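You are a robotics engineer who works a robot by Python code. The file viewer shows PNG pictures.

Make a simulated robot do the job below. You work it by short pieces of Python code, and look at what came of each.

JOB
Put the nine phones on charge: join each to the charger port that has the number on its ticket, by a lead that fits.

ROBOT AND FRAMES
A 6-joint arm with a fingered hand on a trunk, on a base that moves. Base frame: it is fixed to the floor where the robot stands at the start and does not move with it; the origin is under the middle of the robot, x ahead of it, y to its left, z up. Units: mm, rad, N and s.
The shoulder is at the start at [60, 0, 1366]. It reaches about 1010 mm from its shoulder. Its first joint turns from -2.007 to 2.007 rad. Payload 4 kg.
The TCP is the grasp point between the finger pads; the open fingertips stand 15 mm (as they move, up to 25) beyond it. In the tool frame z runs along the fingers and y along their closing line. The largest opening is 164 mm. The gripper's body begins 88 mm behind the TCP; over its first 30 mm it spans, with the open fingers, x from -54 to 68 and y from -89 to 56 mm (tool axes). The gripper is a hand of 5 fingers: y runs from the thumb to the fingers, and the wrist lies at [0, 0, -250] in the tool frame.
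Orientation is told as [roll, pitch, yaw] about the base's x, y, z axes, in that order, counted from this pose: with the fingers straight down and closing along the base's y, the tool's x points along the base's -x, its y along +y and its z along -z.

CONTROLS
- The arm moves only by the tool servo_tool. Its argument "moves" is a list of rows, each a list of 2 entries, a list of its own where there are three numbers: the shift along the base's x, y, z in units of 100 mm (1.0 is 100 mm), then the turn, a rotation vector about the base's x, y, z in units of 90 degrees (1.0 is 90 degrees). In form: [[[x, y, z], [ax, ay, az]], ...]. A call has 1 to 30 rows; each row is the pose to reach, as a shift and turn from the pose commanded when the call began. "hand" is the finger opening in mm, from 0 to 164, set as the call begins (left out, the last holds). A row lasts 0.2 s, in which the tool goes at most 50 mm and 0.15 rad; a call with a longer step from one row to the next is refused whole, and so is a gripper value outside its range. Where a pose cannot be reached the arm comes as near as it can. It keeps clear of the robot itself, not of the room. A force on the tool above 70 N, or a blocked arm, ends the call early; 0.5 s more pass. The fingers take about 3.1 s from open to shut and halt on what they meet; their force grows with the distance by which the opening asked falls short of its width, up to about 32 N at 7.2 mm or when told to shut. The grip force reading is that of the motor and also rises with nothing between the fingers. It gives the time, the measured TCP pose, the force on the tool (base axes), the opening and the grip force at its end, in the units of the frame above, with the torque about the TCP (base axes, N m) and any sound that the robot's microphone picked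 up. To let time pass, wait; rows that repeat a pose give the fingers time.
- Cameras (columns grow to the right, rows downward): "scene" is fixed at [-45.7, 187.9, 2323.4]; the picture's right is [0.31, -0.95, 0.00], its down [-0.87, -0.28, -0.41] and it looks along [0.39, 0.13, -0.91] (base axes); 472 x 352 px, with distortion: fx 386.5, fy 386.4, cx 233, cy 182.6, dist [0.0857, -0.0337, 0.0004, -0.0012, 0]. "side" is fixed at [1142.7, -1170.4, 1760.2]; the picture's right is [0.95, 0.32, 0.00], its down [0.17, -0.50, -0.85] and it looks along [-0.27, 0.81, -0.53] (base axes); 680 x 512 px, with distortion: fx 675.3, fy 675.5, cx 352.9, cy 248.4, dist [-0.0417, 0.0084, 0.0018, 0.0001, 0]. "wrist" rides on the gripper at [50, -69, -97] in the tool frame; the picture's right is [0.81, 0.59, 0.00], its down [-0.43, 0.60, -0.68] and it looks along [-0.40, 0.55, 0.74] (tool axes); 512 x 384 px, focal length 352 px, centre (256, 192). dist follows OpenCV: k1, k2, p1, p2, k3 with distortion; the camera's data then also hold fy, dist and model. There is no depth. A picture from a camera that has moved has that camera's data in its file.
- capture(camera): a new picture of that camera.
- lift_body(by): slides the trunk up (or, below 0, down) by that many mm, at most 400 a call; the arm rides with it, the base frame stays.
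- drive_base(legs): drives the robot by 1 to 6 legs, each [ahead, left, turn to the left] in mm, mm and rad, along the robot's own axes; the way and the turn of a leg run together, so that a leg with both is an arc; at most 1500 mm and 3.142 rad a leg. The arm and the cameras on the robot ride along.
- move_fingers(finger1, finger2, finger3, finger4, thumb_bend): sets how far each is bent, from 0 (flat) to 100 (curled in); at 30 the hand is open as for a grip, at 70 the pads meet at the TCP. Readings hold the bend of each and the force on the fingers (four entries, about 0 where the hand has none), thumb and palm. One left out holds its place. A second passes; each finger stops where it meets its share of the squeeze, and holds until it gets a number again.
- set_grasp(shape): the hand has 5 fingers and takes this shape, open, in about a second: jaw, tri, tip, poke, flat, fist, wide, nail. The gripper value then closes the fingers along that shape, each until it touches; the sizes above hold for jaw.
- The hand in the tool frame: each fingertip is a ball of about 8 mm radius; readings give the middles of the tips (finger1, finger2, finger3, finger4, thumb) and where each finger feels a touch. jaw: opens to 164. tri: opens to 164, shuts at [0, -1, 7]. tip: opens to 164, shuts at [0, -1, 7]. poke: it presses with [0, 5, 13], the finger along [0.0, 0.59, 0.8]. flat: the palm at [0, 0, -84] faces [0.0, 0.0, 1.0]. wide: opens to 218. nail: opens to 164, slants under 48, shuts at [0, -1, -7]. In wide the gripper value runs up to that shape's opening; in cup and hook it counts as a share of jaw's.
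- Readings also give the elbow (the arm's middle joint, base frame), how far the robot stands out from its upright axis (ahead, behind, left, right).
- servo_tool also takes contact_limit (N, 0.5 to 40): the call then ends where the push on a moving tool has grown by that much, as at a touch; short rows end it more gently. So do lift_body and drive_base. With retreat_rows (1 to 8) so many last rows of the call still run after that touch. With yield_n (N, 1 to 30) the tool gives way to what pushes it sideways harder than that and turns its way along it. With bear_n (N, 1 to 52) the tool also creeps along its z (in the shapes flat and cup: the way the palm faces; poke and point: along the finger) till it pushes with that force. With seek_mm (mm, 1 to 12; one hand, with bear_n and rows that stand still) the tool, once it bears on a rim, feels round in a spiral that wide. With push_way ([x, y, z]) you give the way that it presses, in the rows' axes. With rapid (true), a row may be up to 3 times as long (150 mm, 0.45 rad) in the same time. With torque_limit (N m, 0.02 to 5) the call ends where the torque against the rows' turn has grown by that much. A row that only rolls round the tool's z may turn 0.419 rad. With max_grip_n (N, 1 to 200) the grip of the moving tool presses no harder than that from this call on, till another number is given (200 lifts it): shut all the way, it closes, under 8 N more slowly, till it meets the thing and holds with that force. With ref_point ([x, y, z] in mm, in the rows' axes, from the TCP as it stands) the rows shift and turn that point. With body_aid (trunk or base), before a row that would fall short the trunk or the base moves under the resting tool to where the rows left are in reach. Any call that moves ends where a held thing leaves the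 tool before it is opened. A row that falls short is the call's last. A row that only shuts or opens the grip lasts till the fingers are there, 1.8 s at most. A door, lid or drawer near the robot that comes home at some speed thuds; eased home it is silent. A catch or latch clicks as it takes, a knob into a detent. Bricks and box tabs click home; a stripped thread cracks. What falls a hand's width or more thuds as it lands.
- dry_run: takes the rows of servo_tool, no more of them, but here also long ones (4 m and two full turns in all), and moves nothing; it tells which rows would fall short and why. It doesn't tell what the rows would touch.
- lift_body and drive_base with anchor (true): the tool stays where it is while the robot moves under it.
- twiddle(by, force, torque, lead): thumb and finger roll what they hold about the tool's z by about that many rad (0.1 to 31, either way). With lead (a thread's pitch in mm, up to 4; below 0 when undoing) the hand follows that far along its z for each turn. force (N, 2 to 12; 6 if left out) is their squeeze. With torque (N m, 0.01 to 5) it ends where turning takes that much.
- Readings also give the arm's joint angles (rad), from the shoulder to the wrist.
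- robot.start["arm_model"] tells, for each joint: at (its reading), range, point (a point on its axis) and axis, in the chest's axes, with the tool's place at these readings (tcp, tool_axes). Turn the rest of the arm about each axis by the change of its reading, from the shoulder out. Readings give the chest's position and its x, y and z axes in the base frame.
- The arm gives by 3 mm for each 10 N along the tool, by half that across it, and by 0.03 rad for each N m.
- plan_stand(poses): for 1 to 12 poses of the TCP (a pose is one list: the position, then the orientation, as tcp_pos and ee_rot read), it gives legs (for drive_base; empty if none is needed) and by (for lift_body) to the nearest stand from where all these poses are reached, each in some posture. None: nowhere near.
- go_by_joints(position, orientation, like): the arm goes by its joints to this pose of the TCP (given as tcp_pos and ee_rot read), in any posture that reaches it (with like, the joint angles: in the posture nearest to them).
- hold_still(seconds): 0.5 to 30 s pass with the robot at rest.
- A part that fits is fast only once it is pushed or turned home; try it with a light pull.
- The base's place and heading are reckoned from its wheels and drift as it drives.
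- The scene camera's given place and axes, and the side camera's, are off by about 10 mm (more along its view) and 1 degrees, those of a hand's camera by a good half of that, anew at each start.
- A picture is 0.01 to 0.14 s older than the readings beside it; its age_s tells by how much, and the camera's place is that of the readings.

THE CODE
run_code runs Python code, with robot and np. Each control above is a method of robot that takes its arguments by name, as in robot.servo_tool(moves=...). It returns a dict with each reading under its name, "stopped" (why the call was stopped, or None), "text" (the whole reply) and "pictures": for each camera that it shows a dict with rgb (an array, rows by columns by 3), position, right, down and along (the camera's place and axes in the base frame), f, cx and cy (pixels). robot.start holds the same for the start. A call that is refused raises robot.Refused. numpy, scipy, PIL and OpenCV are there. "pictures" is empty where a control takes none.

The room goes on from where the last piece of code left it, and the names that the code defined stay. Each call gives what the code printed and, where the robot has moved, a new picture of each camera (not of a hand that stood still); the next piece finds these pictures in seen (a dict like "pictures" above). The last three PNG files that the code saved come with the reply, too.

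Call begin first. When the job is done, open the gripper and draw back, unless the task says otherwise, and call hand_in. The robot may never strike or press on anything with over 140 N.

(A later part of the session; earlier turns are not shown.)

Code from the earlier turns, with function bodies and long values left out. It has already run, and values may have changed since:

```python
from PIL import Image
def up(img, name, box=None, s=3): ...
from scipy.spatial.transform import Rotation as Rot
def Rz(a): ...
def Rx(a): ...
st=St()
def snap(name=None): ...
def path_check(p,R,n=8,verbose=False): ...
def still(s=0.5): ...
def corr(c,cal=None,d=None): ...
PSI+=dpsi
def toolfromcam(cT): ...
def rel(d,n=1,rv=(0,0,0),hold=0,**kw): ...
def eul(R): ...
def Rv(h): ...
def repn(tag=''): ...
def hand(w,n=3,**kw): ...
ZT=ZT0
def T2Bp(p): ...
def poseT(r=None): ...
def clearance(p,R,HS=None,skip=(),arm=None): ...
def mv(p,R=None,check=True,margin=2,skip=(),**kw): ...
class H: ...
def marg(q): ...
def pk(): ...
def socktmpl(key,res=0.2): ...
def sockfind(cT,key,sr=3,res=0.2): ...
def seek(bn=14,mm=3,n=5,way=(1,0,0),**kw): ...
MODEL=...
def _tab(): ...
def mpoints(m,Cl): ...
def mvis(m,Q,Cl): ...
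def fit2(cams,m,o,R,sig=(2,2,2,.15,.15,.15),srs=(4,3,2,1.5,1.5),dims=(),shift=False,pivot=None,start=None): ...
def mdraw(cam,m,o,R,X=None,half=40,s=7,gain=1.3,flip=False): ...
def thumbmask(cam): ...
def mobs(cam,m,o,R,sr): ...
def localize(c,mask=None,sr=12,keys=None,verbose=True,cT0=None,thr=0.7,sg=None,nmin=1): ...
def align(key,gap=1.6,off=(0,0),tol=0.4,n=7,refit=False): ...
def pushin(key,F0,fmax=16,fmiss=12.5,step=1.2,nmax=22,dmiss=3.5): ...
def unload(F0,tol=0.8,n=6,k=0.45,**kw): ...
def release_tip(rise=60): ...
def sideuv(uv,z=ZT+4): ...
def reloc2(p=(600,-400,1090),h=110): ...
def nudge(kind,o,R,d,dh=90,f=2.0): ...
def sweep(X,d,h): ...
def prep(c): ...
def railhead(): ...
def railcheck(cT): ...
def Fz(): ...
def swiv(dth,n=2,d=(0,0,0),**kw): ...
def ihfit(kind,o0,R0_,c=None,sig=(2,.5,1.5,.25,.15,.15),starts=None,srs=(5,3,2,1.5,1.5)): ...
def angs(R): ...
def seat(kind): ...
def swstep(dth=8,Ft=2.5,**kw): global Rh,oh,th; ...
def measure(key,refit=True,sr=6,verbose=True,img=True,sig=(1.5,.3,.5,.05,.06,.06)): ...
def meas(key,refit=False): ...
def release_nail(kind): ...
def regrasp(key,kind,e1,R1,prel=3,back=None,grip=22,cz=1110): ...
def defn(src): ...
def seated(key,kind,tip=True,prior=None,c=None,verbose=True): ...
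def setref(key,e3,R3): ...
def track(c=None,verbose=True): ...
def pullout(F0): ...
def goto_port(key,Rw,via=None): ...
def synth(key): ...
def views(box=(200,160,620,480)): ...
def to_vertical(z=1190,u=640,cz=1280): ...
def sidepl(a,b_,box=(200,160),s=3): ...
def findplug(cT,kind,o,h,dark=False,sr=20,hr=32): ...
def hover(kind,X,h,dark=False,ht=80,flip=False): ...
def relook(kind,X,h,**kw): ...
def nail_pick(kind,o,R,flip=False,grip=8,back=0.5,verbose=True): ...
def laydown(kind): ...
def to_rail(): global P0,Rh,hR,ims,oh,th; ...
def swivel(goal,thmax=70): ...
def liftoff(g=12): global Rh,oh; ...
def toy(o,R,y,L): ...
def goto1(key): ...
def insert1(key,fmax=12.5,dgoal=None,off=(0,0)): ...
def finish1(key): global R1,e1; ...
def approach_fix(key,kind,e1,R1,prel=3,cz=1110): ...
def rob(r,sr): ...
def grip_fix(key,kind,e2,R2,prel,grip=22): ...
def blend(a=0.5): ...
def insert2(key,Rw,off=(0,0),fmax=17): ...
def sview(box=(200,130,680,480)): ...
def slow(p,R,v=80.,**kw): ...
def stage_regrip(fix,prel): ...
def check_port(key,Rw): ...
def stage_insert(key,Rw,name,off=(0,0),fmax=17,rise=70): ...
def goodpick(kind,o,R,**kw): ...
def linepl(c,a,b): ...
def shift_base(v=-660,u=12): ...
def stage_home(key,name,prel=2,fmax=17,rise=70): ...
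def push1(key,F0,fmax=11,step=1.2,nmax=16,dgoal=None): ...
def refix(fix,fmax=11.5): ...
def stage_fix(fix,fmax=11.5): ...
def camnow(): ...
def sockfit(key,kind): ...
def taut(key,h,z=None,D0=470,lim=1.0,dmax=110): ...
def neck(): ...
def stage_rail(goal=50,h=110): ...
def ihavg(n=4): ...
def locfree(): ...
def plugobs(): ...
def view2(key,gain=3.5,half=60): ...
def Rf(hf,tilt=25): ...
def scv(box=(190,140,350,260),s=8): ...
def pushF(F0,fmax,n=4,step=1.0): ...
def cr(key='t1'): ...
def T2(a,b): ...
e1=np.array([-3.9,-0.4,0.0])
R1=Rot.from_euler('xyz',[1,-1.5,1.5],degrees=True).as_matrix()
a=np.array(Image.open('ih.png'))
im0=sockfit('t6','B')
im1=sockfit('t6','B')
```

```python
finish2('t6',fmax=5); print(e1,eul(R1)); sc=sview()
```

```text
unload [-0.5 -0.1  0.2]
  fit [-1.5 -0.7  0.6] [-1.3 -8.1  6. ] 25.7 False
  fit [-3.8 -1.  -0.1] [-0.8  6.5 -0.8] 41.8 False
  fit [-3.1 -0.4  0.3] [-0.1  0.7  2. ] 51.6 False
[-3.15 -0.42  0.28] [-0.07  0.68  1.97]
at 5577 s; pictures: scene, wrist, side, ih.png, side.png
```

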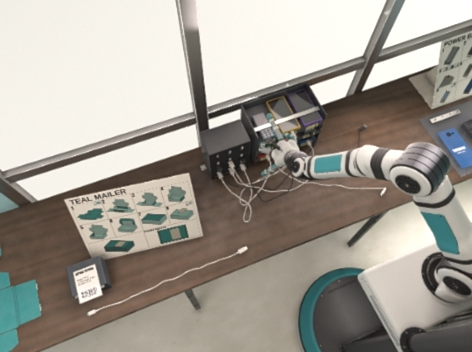

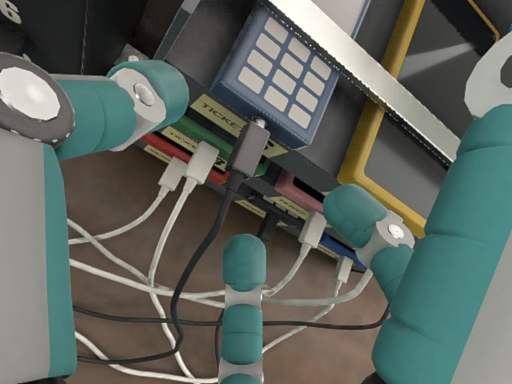

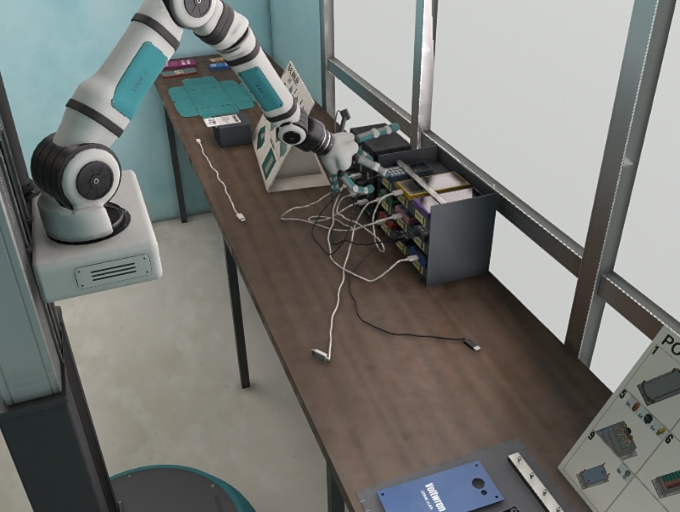

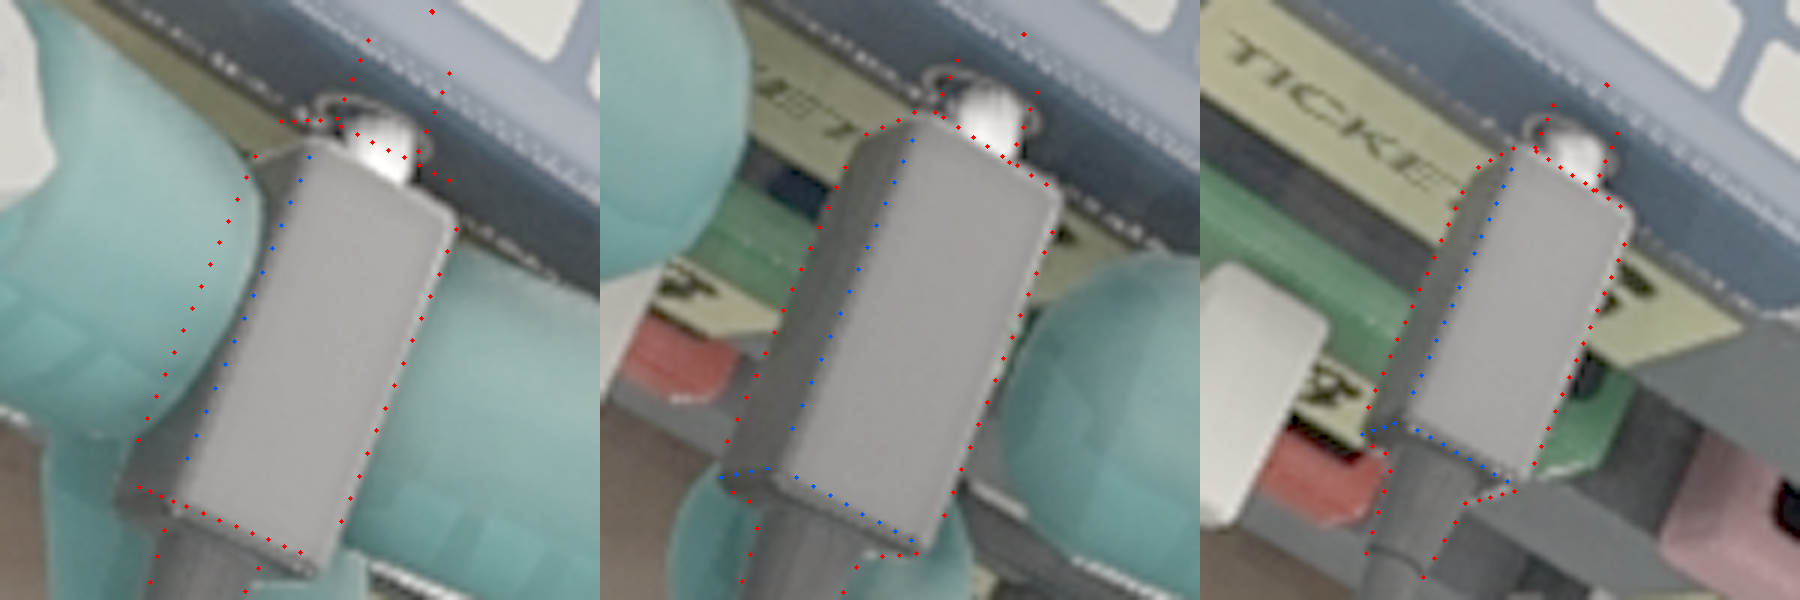

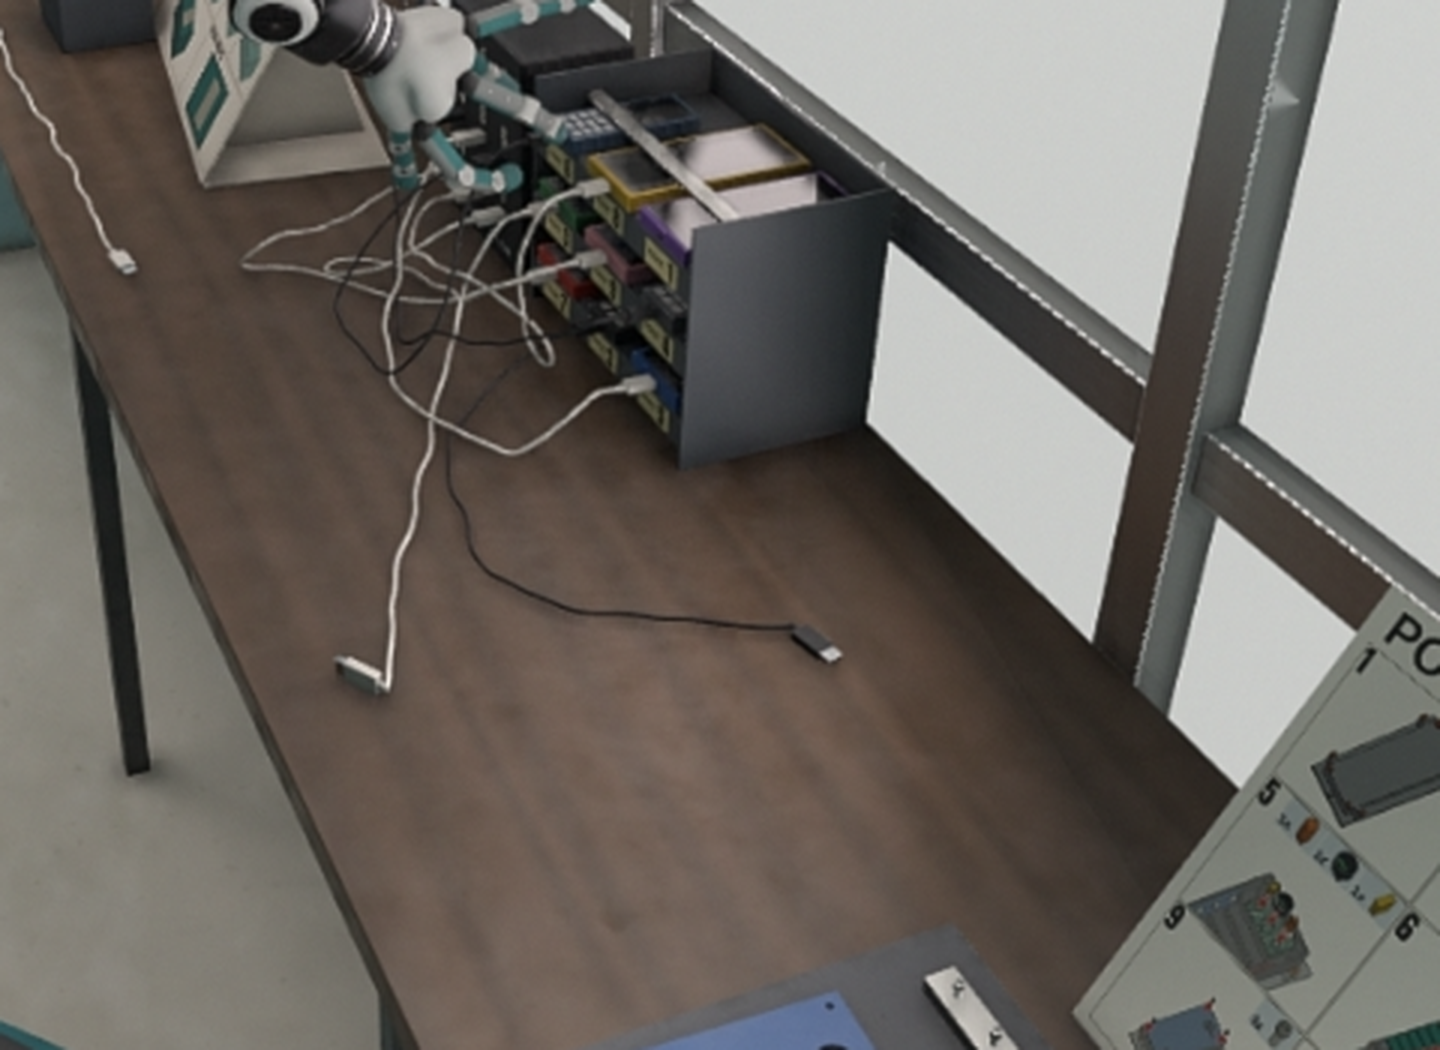

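```python
e1=np.array([-4.3,-0.3,0.0]); R1=Rot.from_euler('xyz',[0,0,1.5],degrees=True).as_matrix()
approach_first('t6','B',e1,R1,2); a=snap()['rgb'].copy(); approach_last('t6','B',e1,R1,2); Image.fromarray(H.sim).save('ih.png'); up(a,'w.png',s=2)
```

```text
seated t6 [-3.34 -0.61  0.1 ] [0.7 1.1 1.6] 77 0.49 44.7 
  q [-0.504, 0.574, 0.0, 2.0, 0.593, -1.047, 2.834]
at 5593 s; pictures: scene, wrist, side, ih.png, w.png
```

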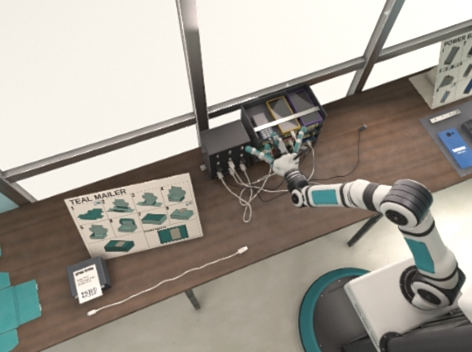

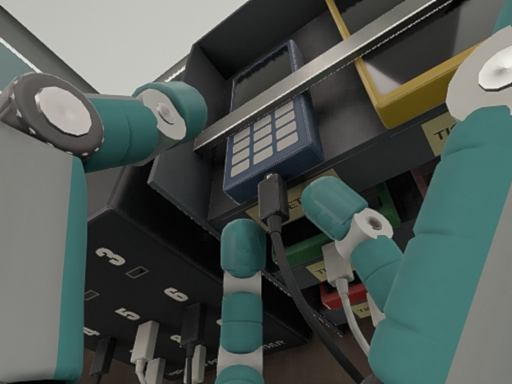

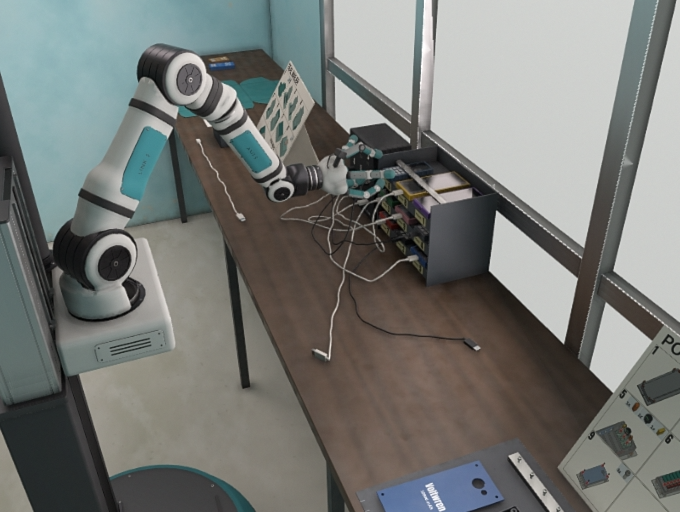

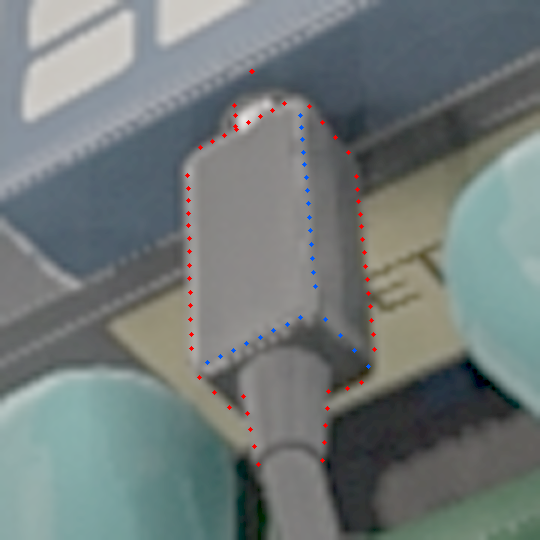

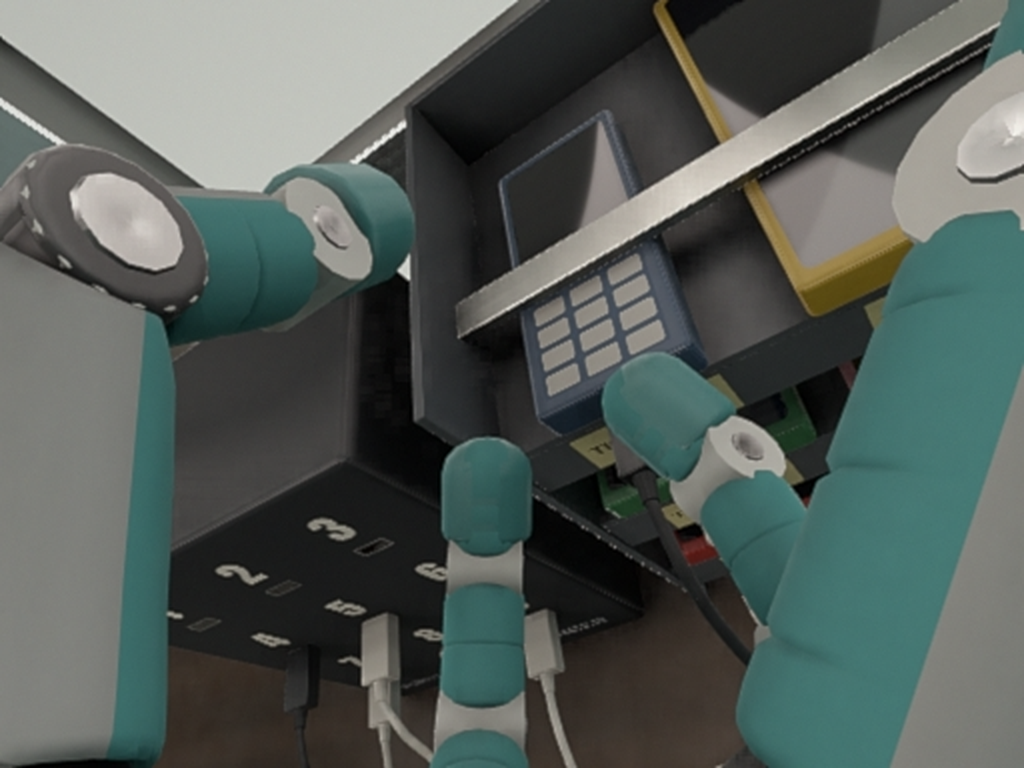

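```python
ok=stage_home('t6','L8',prel=2,fmax=17,rise=70); print(ok); sc=sview()
```

```text
seated t6 [-3.37 -0.72  0.16] [0.9 1.  1.4] 77 0.47 47.2 
  seated t6 [-3.91 -0.39  0.25] [1.5 0.2 1.1] 58 0.53 27.2 
  grip err [-1.5 -0.6  2.1] F [-0.1 -0.1  0.1]
  gripped p [ 745.05 -252.18 1034.05] w 5.4 gf 21.9 ff [0.1, 13.9, 14.6, 0.0, 22.5, 0.0] F [-0.87 -0.43  0.38] tips [5.7, 9.0, 6.9] [-5.9, 9.5, 7.2] [-0.4, -10.2, 7.0] [[3.8, 5.4, 6.0], [-5.2, 4.4, 6.8], [0.5, -4.7, 6.7]] 
  seated t6 [-3.83 -0.34  0.25] [1.3 0.2 0.9] 37 0.56 15.5 NO LOC
  inhand [-0.92 -0.28 19.85] [ 2.6 -0.2 -0.6]
  start [ 5.7 -0.2  0.2]
   push 5.9,-0.1,-0.0|-3.4,-0.0,1.5  5.5,0.4,-0.3|-6.3,-0.4,-0.2  5.7,0.4,-0.3|-8.2,-0.3,0.1  6.1,0.6,-0.2|-10.9,-0.9,-0.1  11.0,-0.3,0.3|-8.9,-0.6,-0.2  10.9,0.4,0.9|-9.1,-0.7,0.2  11.1,0.4,1.1|-12.1,0.3,-0.2  11.8,-0.6,0.5|-14.9,-0.5,0.1  12.1,-0.4,0.7|-17.2,-1.7,-0.2
  track d [-1.64  0.07 -0.29] [-0.2  1.1  0.2] 16.9 ref 15.4
[-0.27  0.59 -0.21]
  seated t6 [0.48 0.02 0.05] [ 0.9 -0.6  0.3] 58 0.68 25.6 
True
at 5624 s; pictures: scene, wrist, side, ih.png, side.png
```

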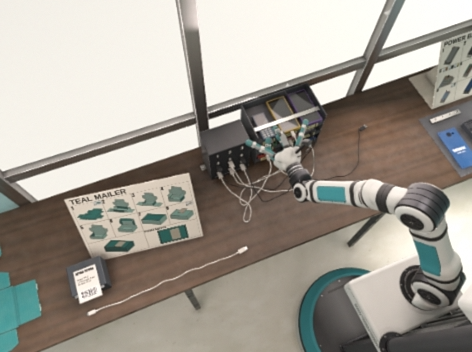

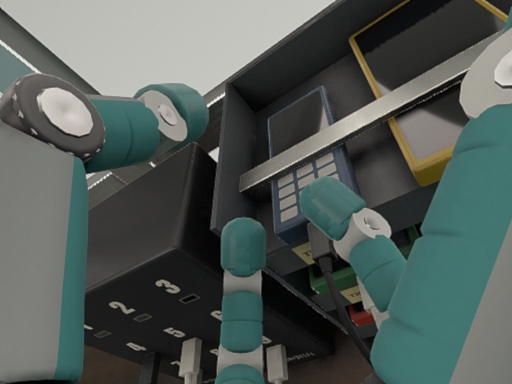

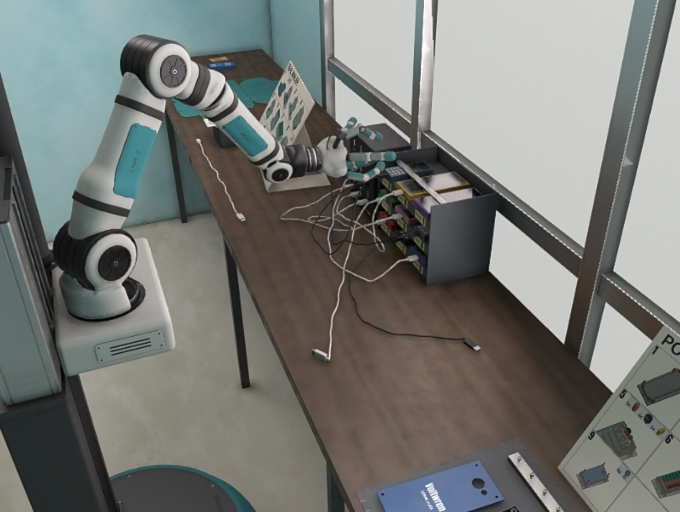

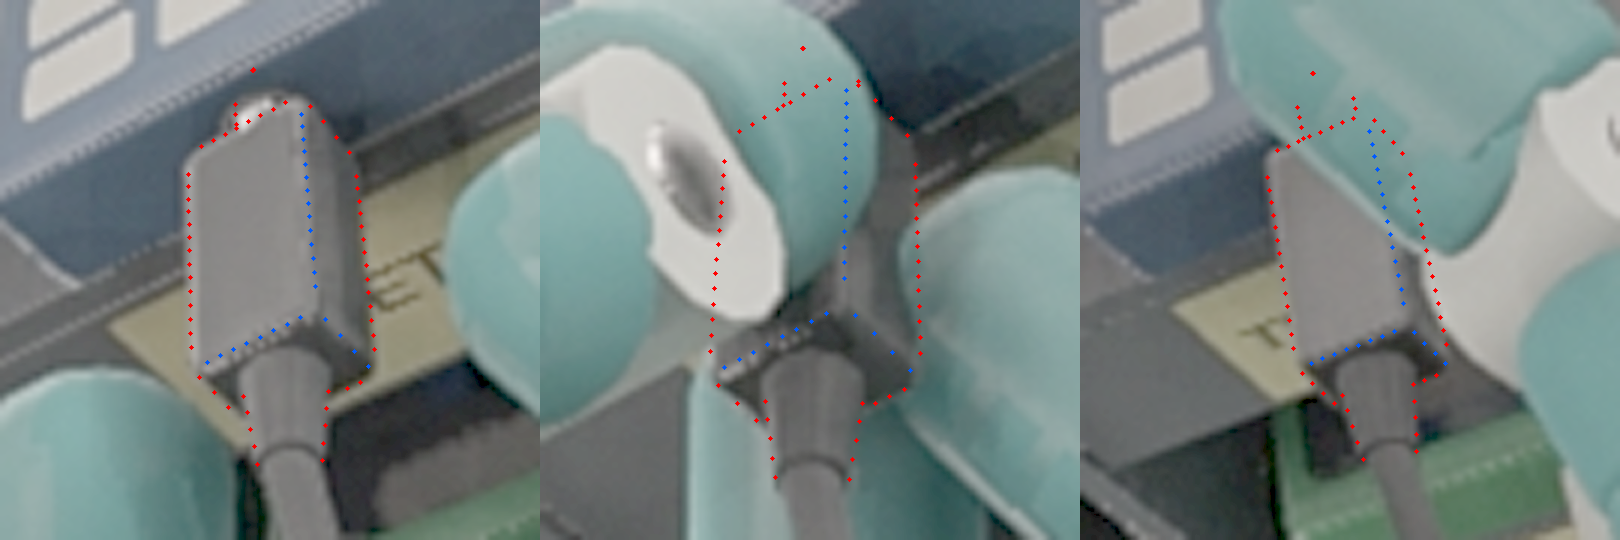

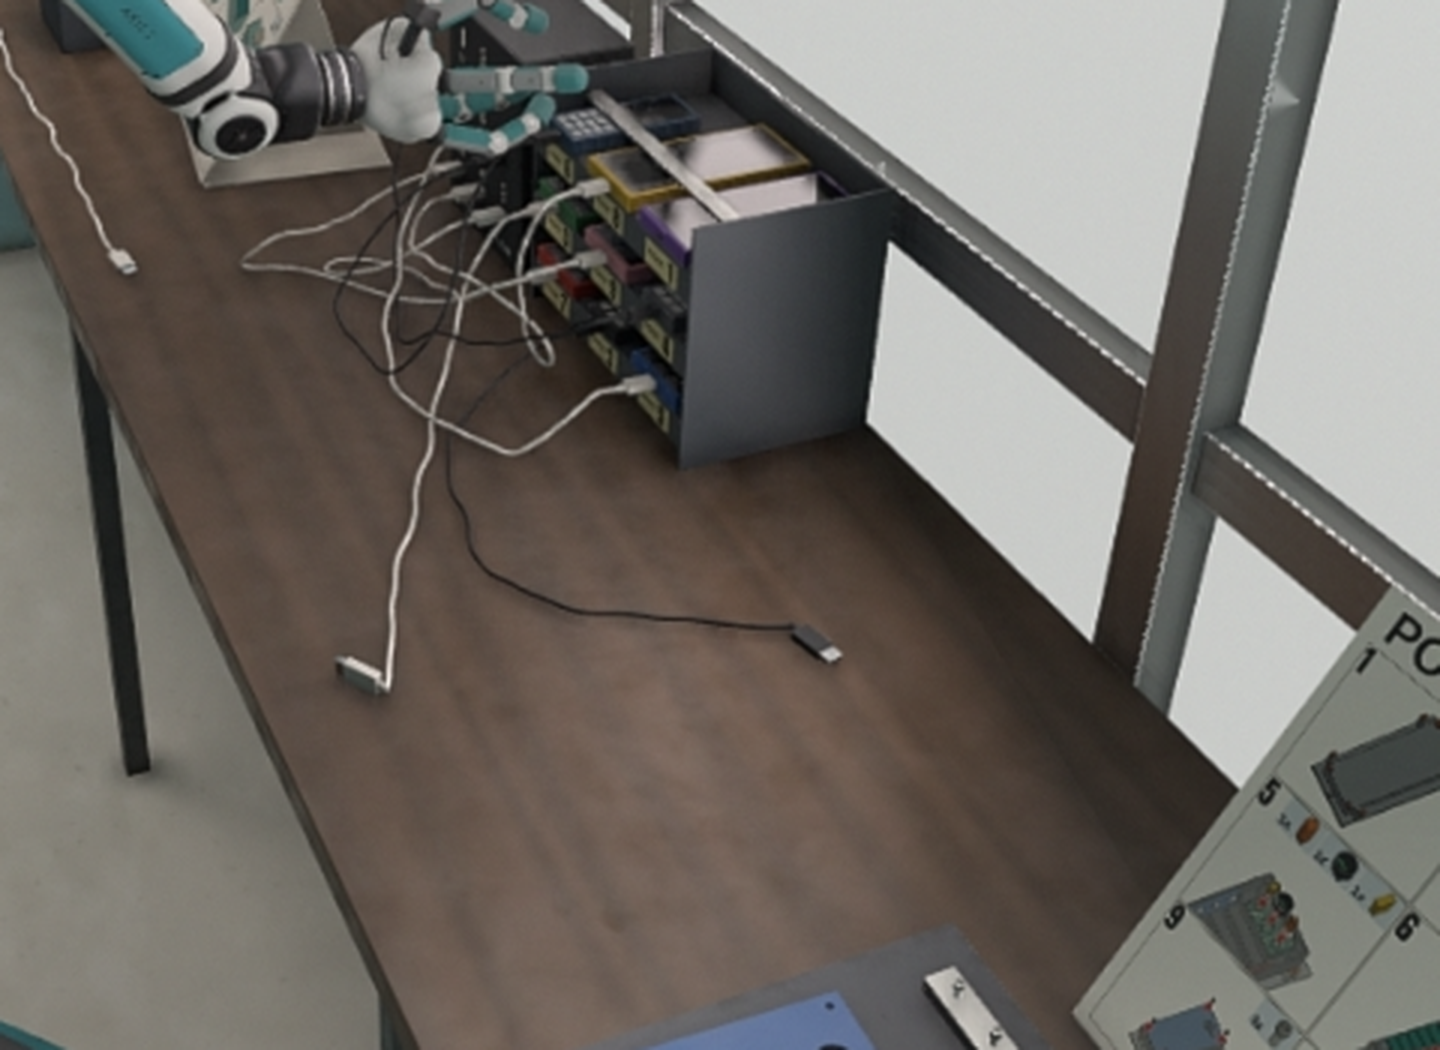

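```python
plugobs(); rel([-10,0,40],4,hold=1,contact_limit=4); to_vertical(); X,h=sidepl((385,688),(338,662),box=(200,130)); print(X,h)
H.kind='A'; H.dark=False; H.bias=np.zeros(3); H.off=np.zeros(2)
mv([520,-560,1100],Rv(70)); o,R=hover('A',X,h); Image.fromarray(H.im).save('ih.png'); cA=H.cT
```

```text
vertical [0.01, 0.461, 0.0, 1.63, -0.002, 1.049, 1.573]
[ 457.03 -634.87  855.3 ] 119.59693958423087
plug [ 453.6 -625.5  855. ] 124.5 61 0.64 23.5
at 5647 s; pictures: scene, wrist, side, ih.png
```

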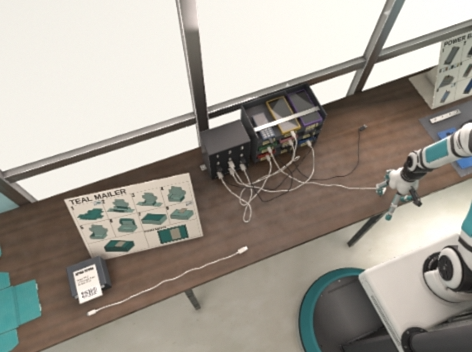

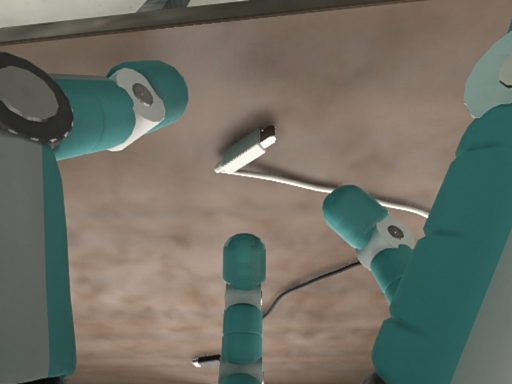

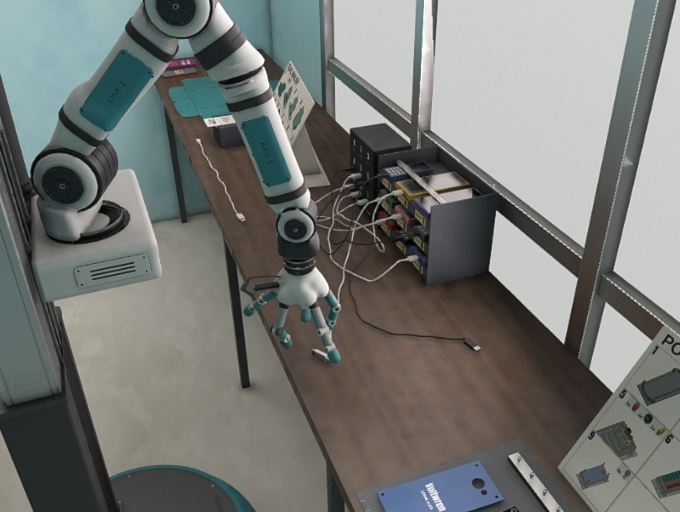

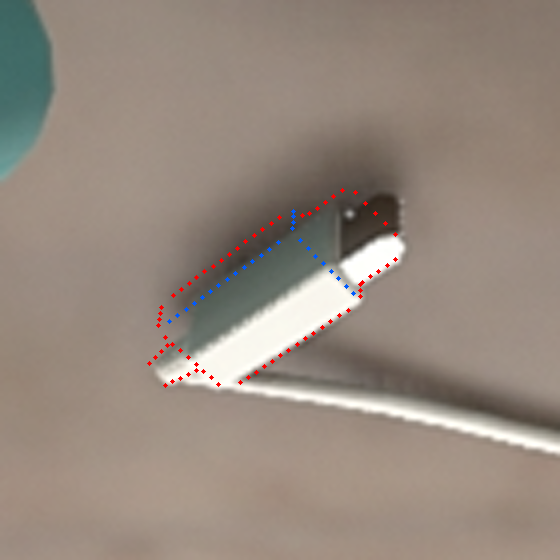

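```python
MODEL['E']=MODEL['A']|{'w':7.5,'h':16.2,'mw':4.75,'mh':12.5}
oE,RE,_,info=max((fit2([prep(cA)],MODEL['E'],np.r_[o[:2],ZT+8.1]+d_,Rz(np.radians(h_)),sig=(4,4,.1,.03,.02,.15),srs=(6,4,3,2,1.5)) for d_ in ([0,0,0],[0,4,0],[-3,3,0],[3,3,0]) for h_ in (118,124)),key=lambda r:r[3]['score']); print(oE,eul(RE),info['score'])
Image.fromarray(mdraw(cA,MODEL['E'],oE,RE,half=50,s=6,gain=1)).save('ih.png')
hE=eul(RE)[2]; cc_=oE-10.5*RE[:,0]; Rt=Rv(hE-180); pt=np.array([cc_[0],cc_[1],ZT+28])-Rt@np.array([0,-1.2,0])
mv([470,-620,1000],Rv(30)); mv(pt+[0,0,40],Rt,hand=20,max_grip_n=200); still(1.5); mv(pt,Rt,check=False); still(0.7)
cT=prep(corr(snap())); o2,R2,_,info=fit2([cT],MODEL['E'],oE,RE,sig=(3,3,.1,.02,.01,.05),srs=(6,4,3,2,1.5)); print(o2,eul(R2),info['score'],st.r['joint angles']); Image.fromarray(mdraw(cT,MODEL['E'],o2,R2,half=70,s=5,gain=1)).save('ih2.png')
```

```text
[ 450.83 -622.48  859.48] [  1.01  -0.3  122.33] 46.8
[ 454.27 -622.24  859.43] [  0.86  -0.34 121.21] 10.2 [0.367, 0.744, 0.0, 2.154, 0.023, 0.246, 2.204]
at 5656 s; pictures: scene, wrist, side, ih.png, ih2.png
```

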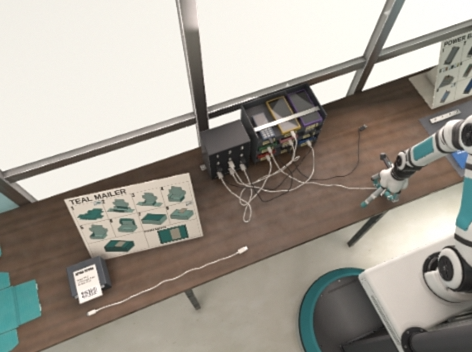

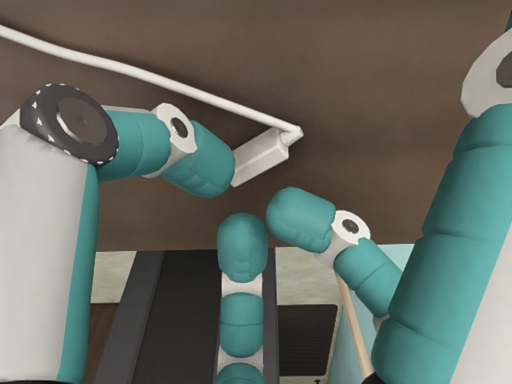

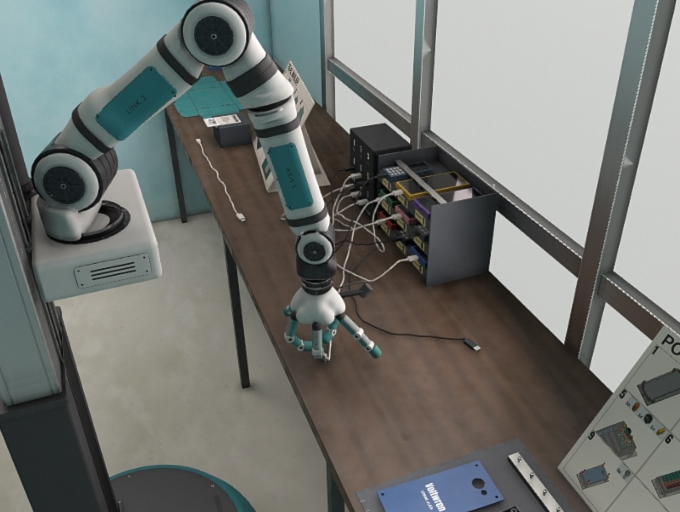

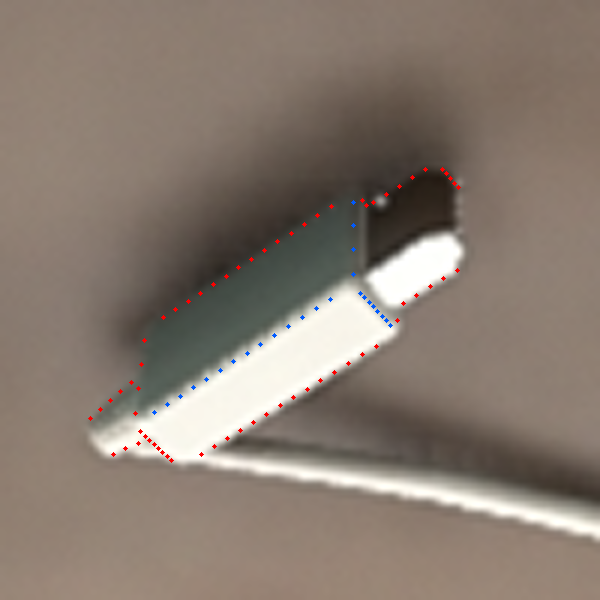

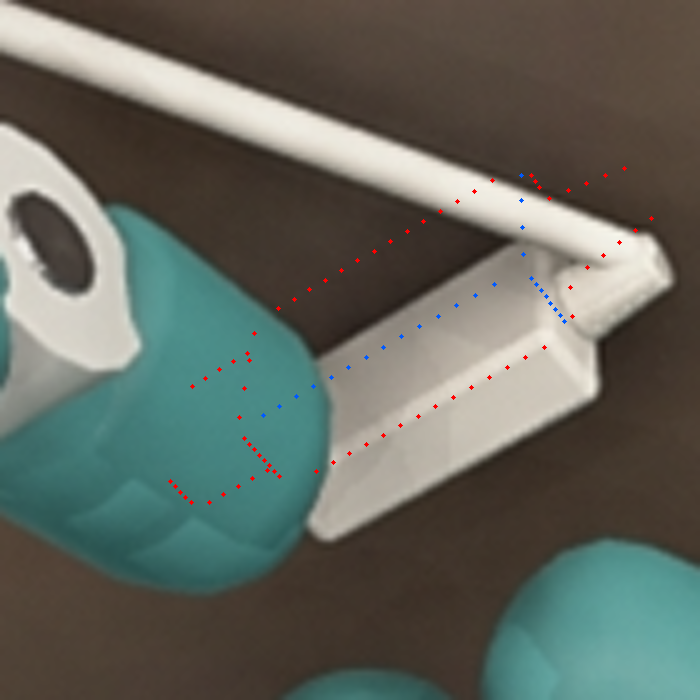

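```python
o2,R2,_,info=max((fit2([cT],MODEL['E'],oE+d_,RE,sig=(3,3,.1,.02,.01,.05),srs=(4,3,2,1.5)) for d_ in ([0,0,0],[-2,-1,0],[-4,-2,0],[-3,0,0],[-1,-3,0])),key=lambda r:r[3]['score']); print(o2,eul(R2),info['score']); Image.fromarray(mdraw(cT,MODEL['E'],o2,R2,half=70,s=5,gain=1)).save('ih2.png')
p_,R_=toolfromcam(cT); print('in tool',R_.T@(o2-10.5*R2[:,0]-p_))
```

```text
[ 448.08 -624.39  859.57] [ -1.34  -0.61 121.8 ] 39.7
in tool [ 1.06  2.86 20.57]
at 5656 s; pictures: ih2.png
```

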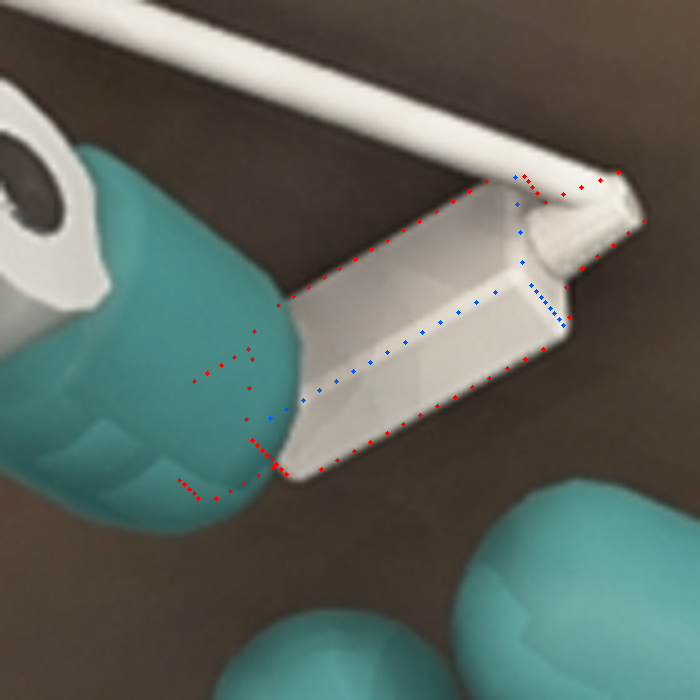

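```python
d=R_@np.array([1.06,4.06,0]); rel([d[0],d[1],0],2,hold=2); rel([0,0,ZT+4-p_[2]],4,hold=2,contact_limit=2); print(st.r['stopped']); a=snap()['rgb'].copy()
rel([0,0,0],1,hold=8,hand=0,max_grip_n=5); repn('closed'); rel([0,0,25],3,hold=1); rel([0,0,0],1,hold=3,max_grip_n=9); repn('up')
Image.fromarray(np.hstack([a,snap()['rgb']])).save('w.png')
```

```text
None
closed p [ 452.32 -633.49  856.85] w 6.0 gf 4.6 ff [2.4, 3.6, 4.2, 2.3, 5.4, 0.0] F [0.24 0.01 1.54] tips [7.3, 9.9, -7.0] [-6.8, 9.9, -7.0] [-0.4, -11.0, -7.4] [[99.8, -31.9, 5.9], [5.9, 5.1, -5.5], [-5.2, 5.4, -5.8], [-98.6, -32.5, 6.7], [-0.3, -4.9, -6.5]] 
up p [ 453.98 -634.94  881.85] w 5.6 gf 8.9 ff [0.1, 6.1, 7.0, 0.0, 8.4, 0.0] F [ 0.17 -0.09 -0.38] tips [5.6, 8.1, -6.3] [-7.1, 9.0, -7.0] [0.2, -10.4, -7.7] [[4.0, 4.9, -5.8], [-4.9, 4.7, -4.7], [-0.5, -5.0, -7.1]]
at 5662 s; pictures: scene, wrist, side, w.png
```

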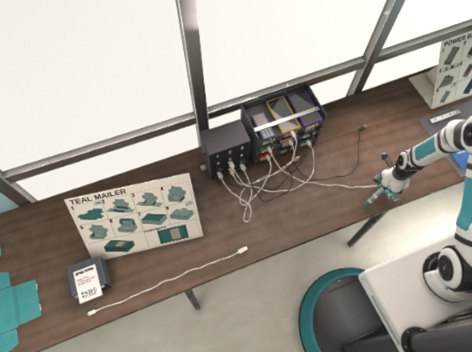

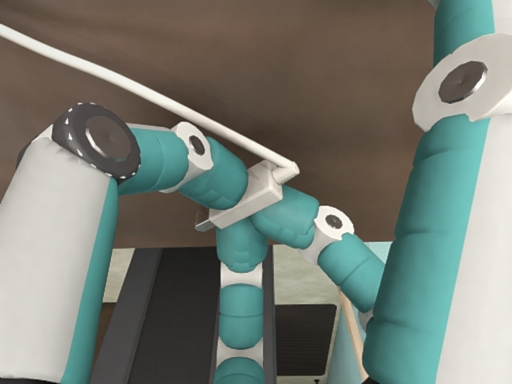

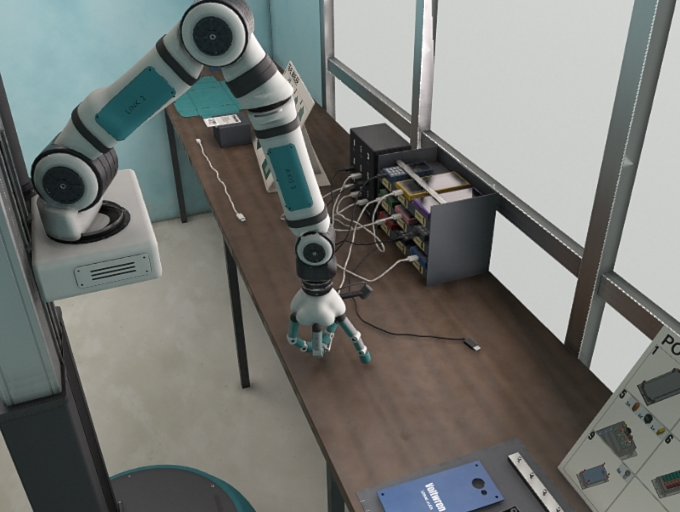

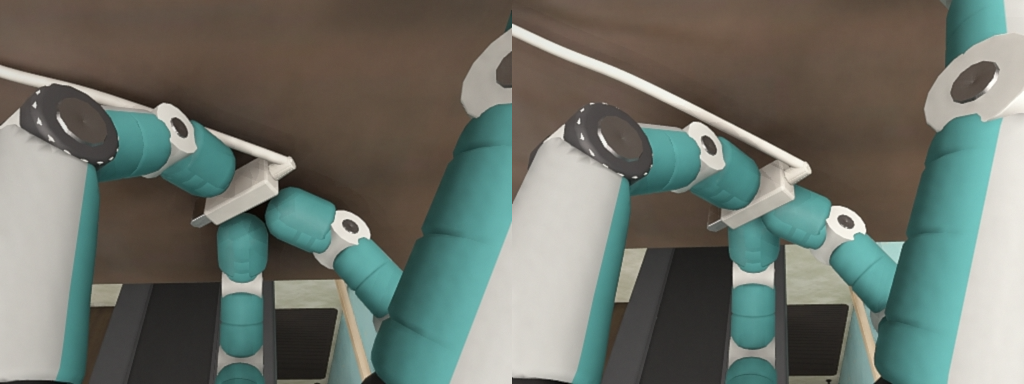

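```python
ims_=[]
slow([462,-645,945],Rv(-50),v=60); slow([468,-655,945],Rv(15),v=60); slow([475,-665,935],Rv(80),v=60); ims_.append(snap()['rgb'].copy())
slow([485,-668,900],Rv(112),v=60); ims_.append(snap()['rgb'].copy()); print(Fz())
slow([480,-660,895],Rv(88),v=60); ims_.append(snap()['rgb'].copy()); repn('')
Image.fromarray(np.hstack(ims_)).save('w.png')
for a in (33,-33):
    Rt=Rv(88)@Rx(np.radians(a)); print(a,Rt[:,2],clearance(np.array([480,-660,ZT+9.]),Rt),path_check(T2Bp(np.array([480,-660,ZT+9.])),Rz(PSI)@Rt))
sc=sview()
```

```text
[ 0.75 -0.34  0.5 ]
 p [ 480.69 -659.81  892.75] w 5.4 gf 8.5 ff [0.0, 7.0, 7.7, 0.1, 8.5, 0.0] F [-0.02  0.14  1.  ] tips [7.0, 9.2, -7.3] [-5.5, 9.9, -6.5] [0.1, -10.4, -6.8] [[4.0, 4.9, -5.7], [-4.8, 4.7, -4.3], [0.4, -5.4, -6.6]] 
33 [-0.54  0.02 -0.84] (-1.2, 'table', 'finger3.1') (np.float64(3.020255956179497e-11), np.float64(0.09375726517634653), array([ 0.32,  1.11,  0.  ,  1.52, -0.17,  1.08, -0.15]))
-33 [ 0.54 -0.02 -0.84] (-19.5, 'table', 'finger1.2') (np.float64(24.15013823592145), np.float64(1.0730273160483565), array([ 0.59,  0.85,  0.  ,  2.28,  2.47,  0.54, -3.  ]))
at 5672 s; pictures: scene, wrist, side, w.png, side.png
```

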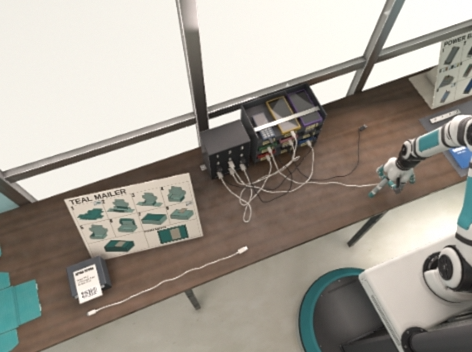

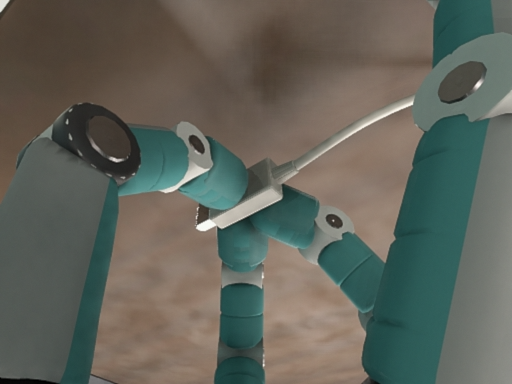

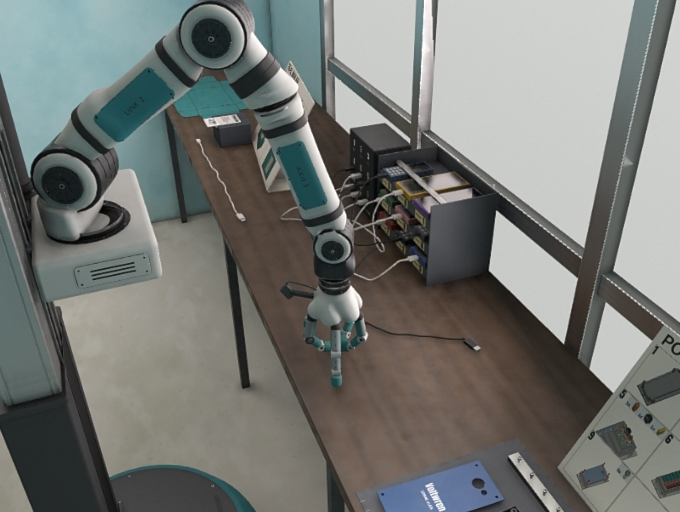

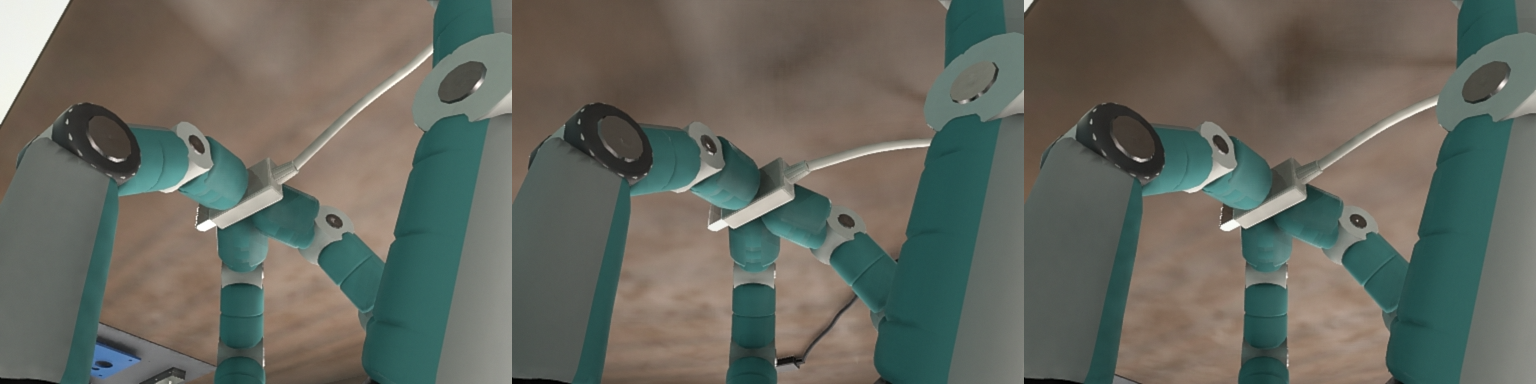

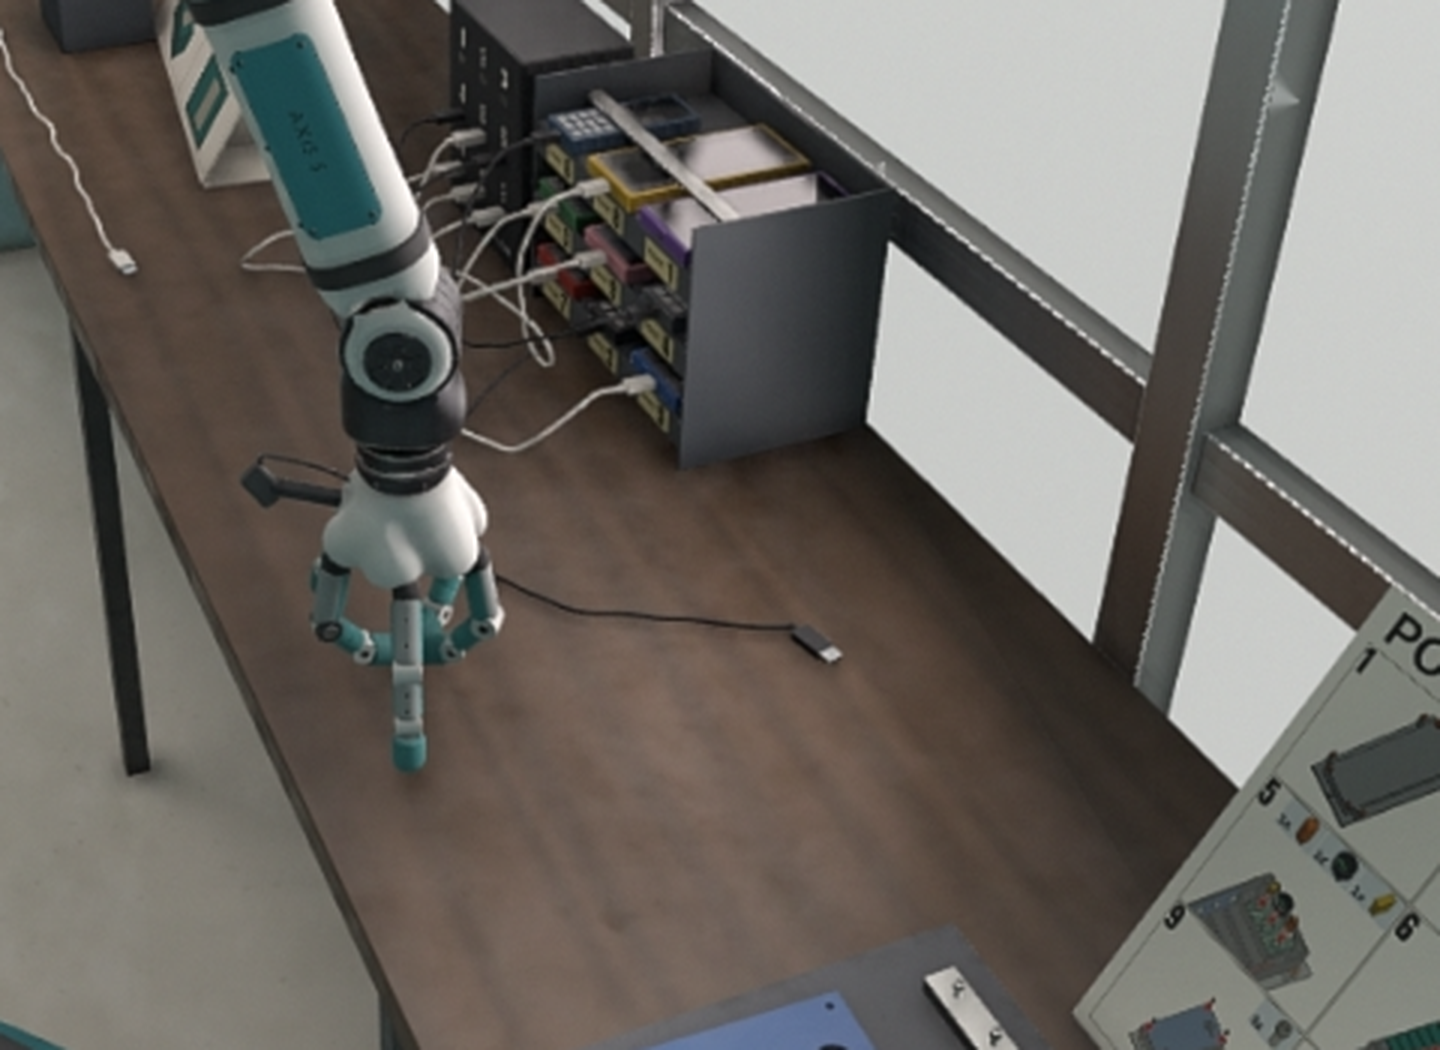

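```python
Rt=Rv(88)@Rx(np.radians(33)); slow([478,-655,ZT+28],Rt,v=50); still(0.5); F0=Fz()
rel([0,0,-22],5,hold=1,contact_limit=1.5); print(st.r['stopped'],poseT()[0][2]-ZT); rel([0,0,2],1,hold=2); ims_=[snap()['rgb'].copy()]
for w_,dz in ((12,1.5),(19,2),(27,3)):
    rel([0,0,dz],1,hold=4,hand=w_); ims_.append(snap()['rgb'].copy()); print(w_,(Fz()-F0).round(1),st.r['finger forces'])
rel([0,0,45],5,hold=1); hand(70,2,max_grip_n=200); Image.fromarray(np.hstack(ims_)).save('w.png')
mv([478,-640,1000],Rv(60)); mv([478,-640,1000],Rv(-70)); o,R=hover('A',np.array([483,-652]),-90); Image.fromarray(H.im).save('ih.png'); print(st.r['joint angles'])
```

```text
stopped in row 6: the force on the tool changed by as much as was asked; the commanded pose now lies on the row's line, as far along as the tool got 12.35454266595002
12 [ 0.8 -0.2  0.3] [0.1, 0.1, 0.0, 0.0, 0.0, 0.0]
19 [ 0.7 -0.2  0.6] [0.0, 0.0, 0.1, 0.0, 0.0, 0.0]
27 [ 0.6 -0.1  0.2] [0.0, 0.1, 0.0, 0.0, 0.1, 0.0]
plug [ 467.1 -665.1  855. ] -95.5 52 0.58 25.2
[0.414, 0.686, 0.0, 2.0, 0.01, 0.454, 2.728]
at 5692 s; pictures: scene, wrist, side, ih.png
```

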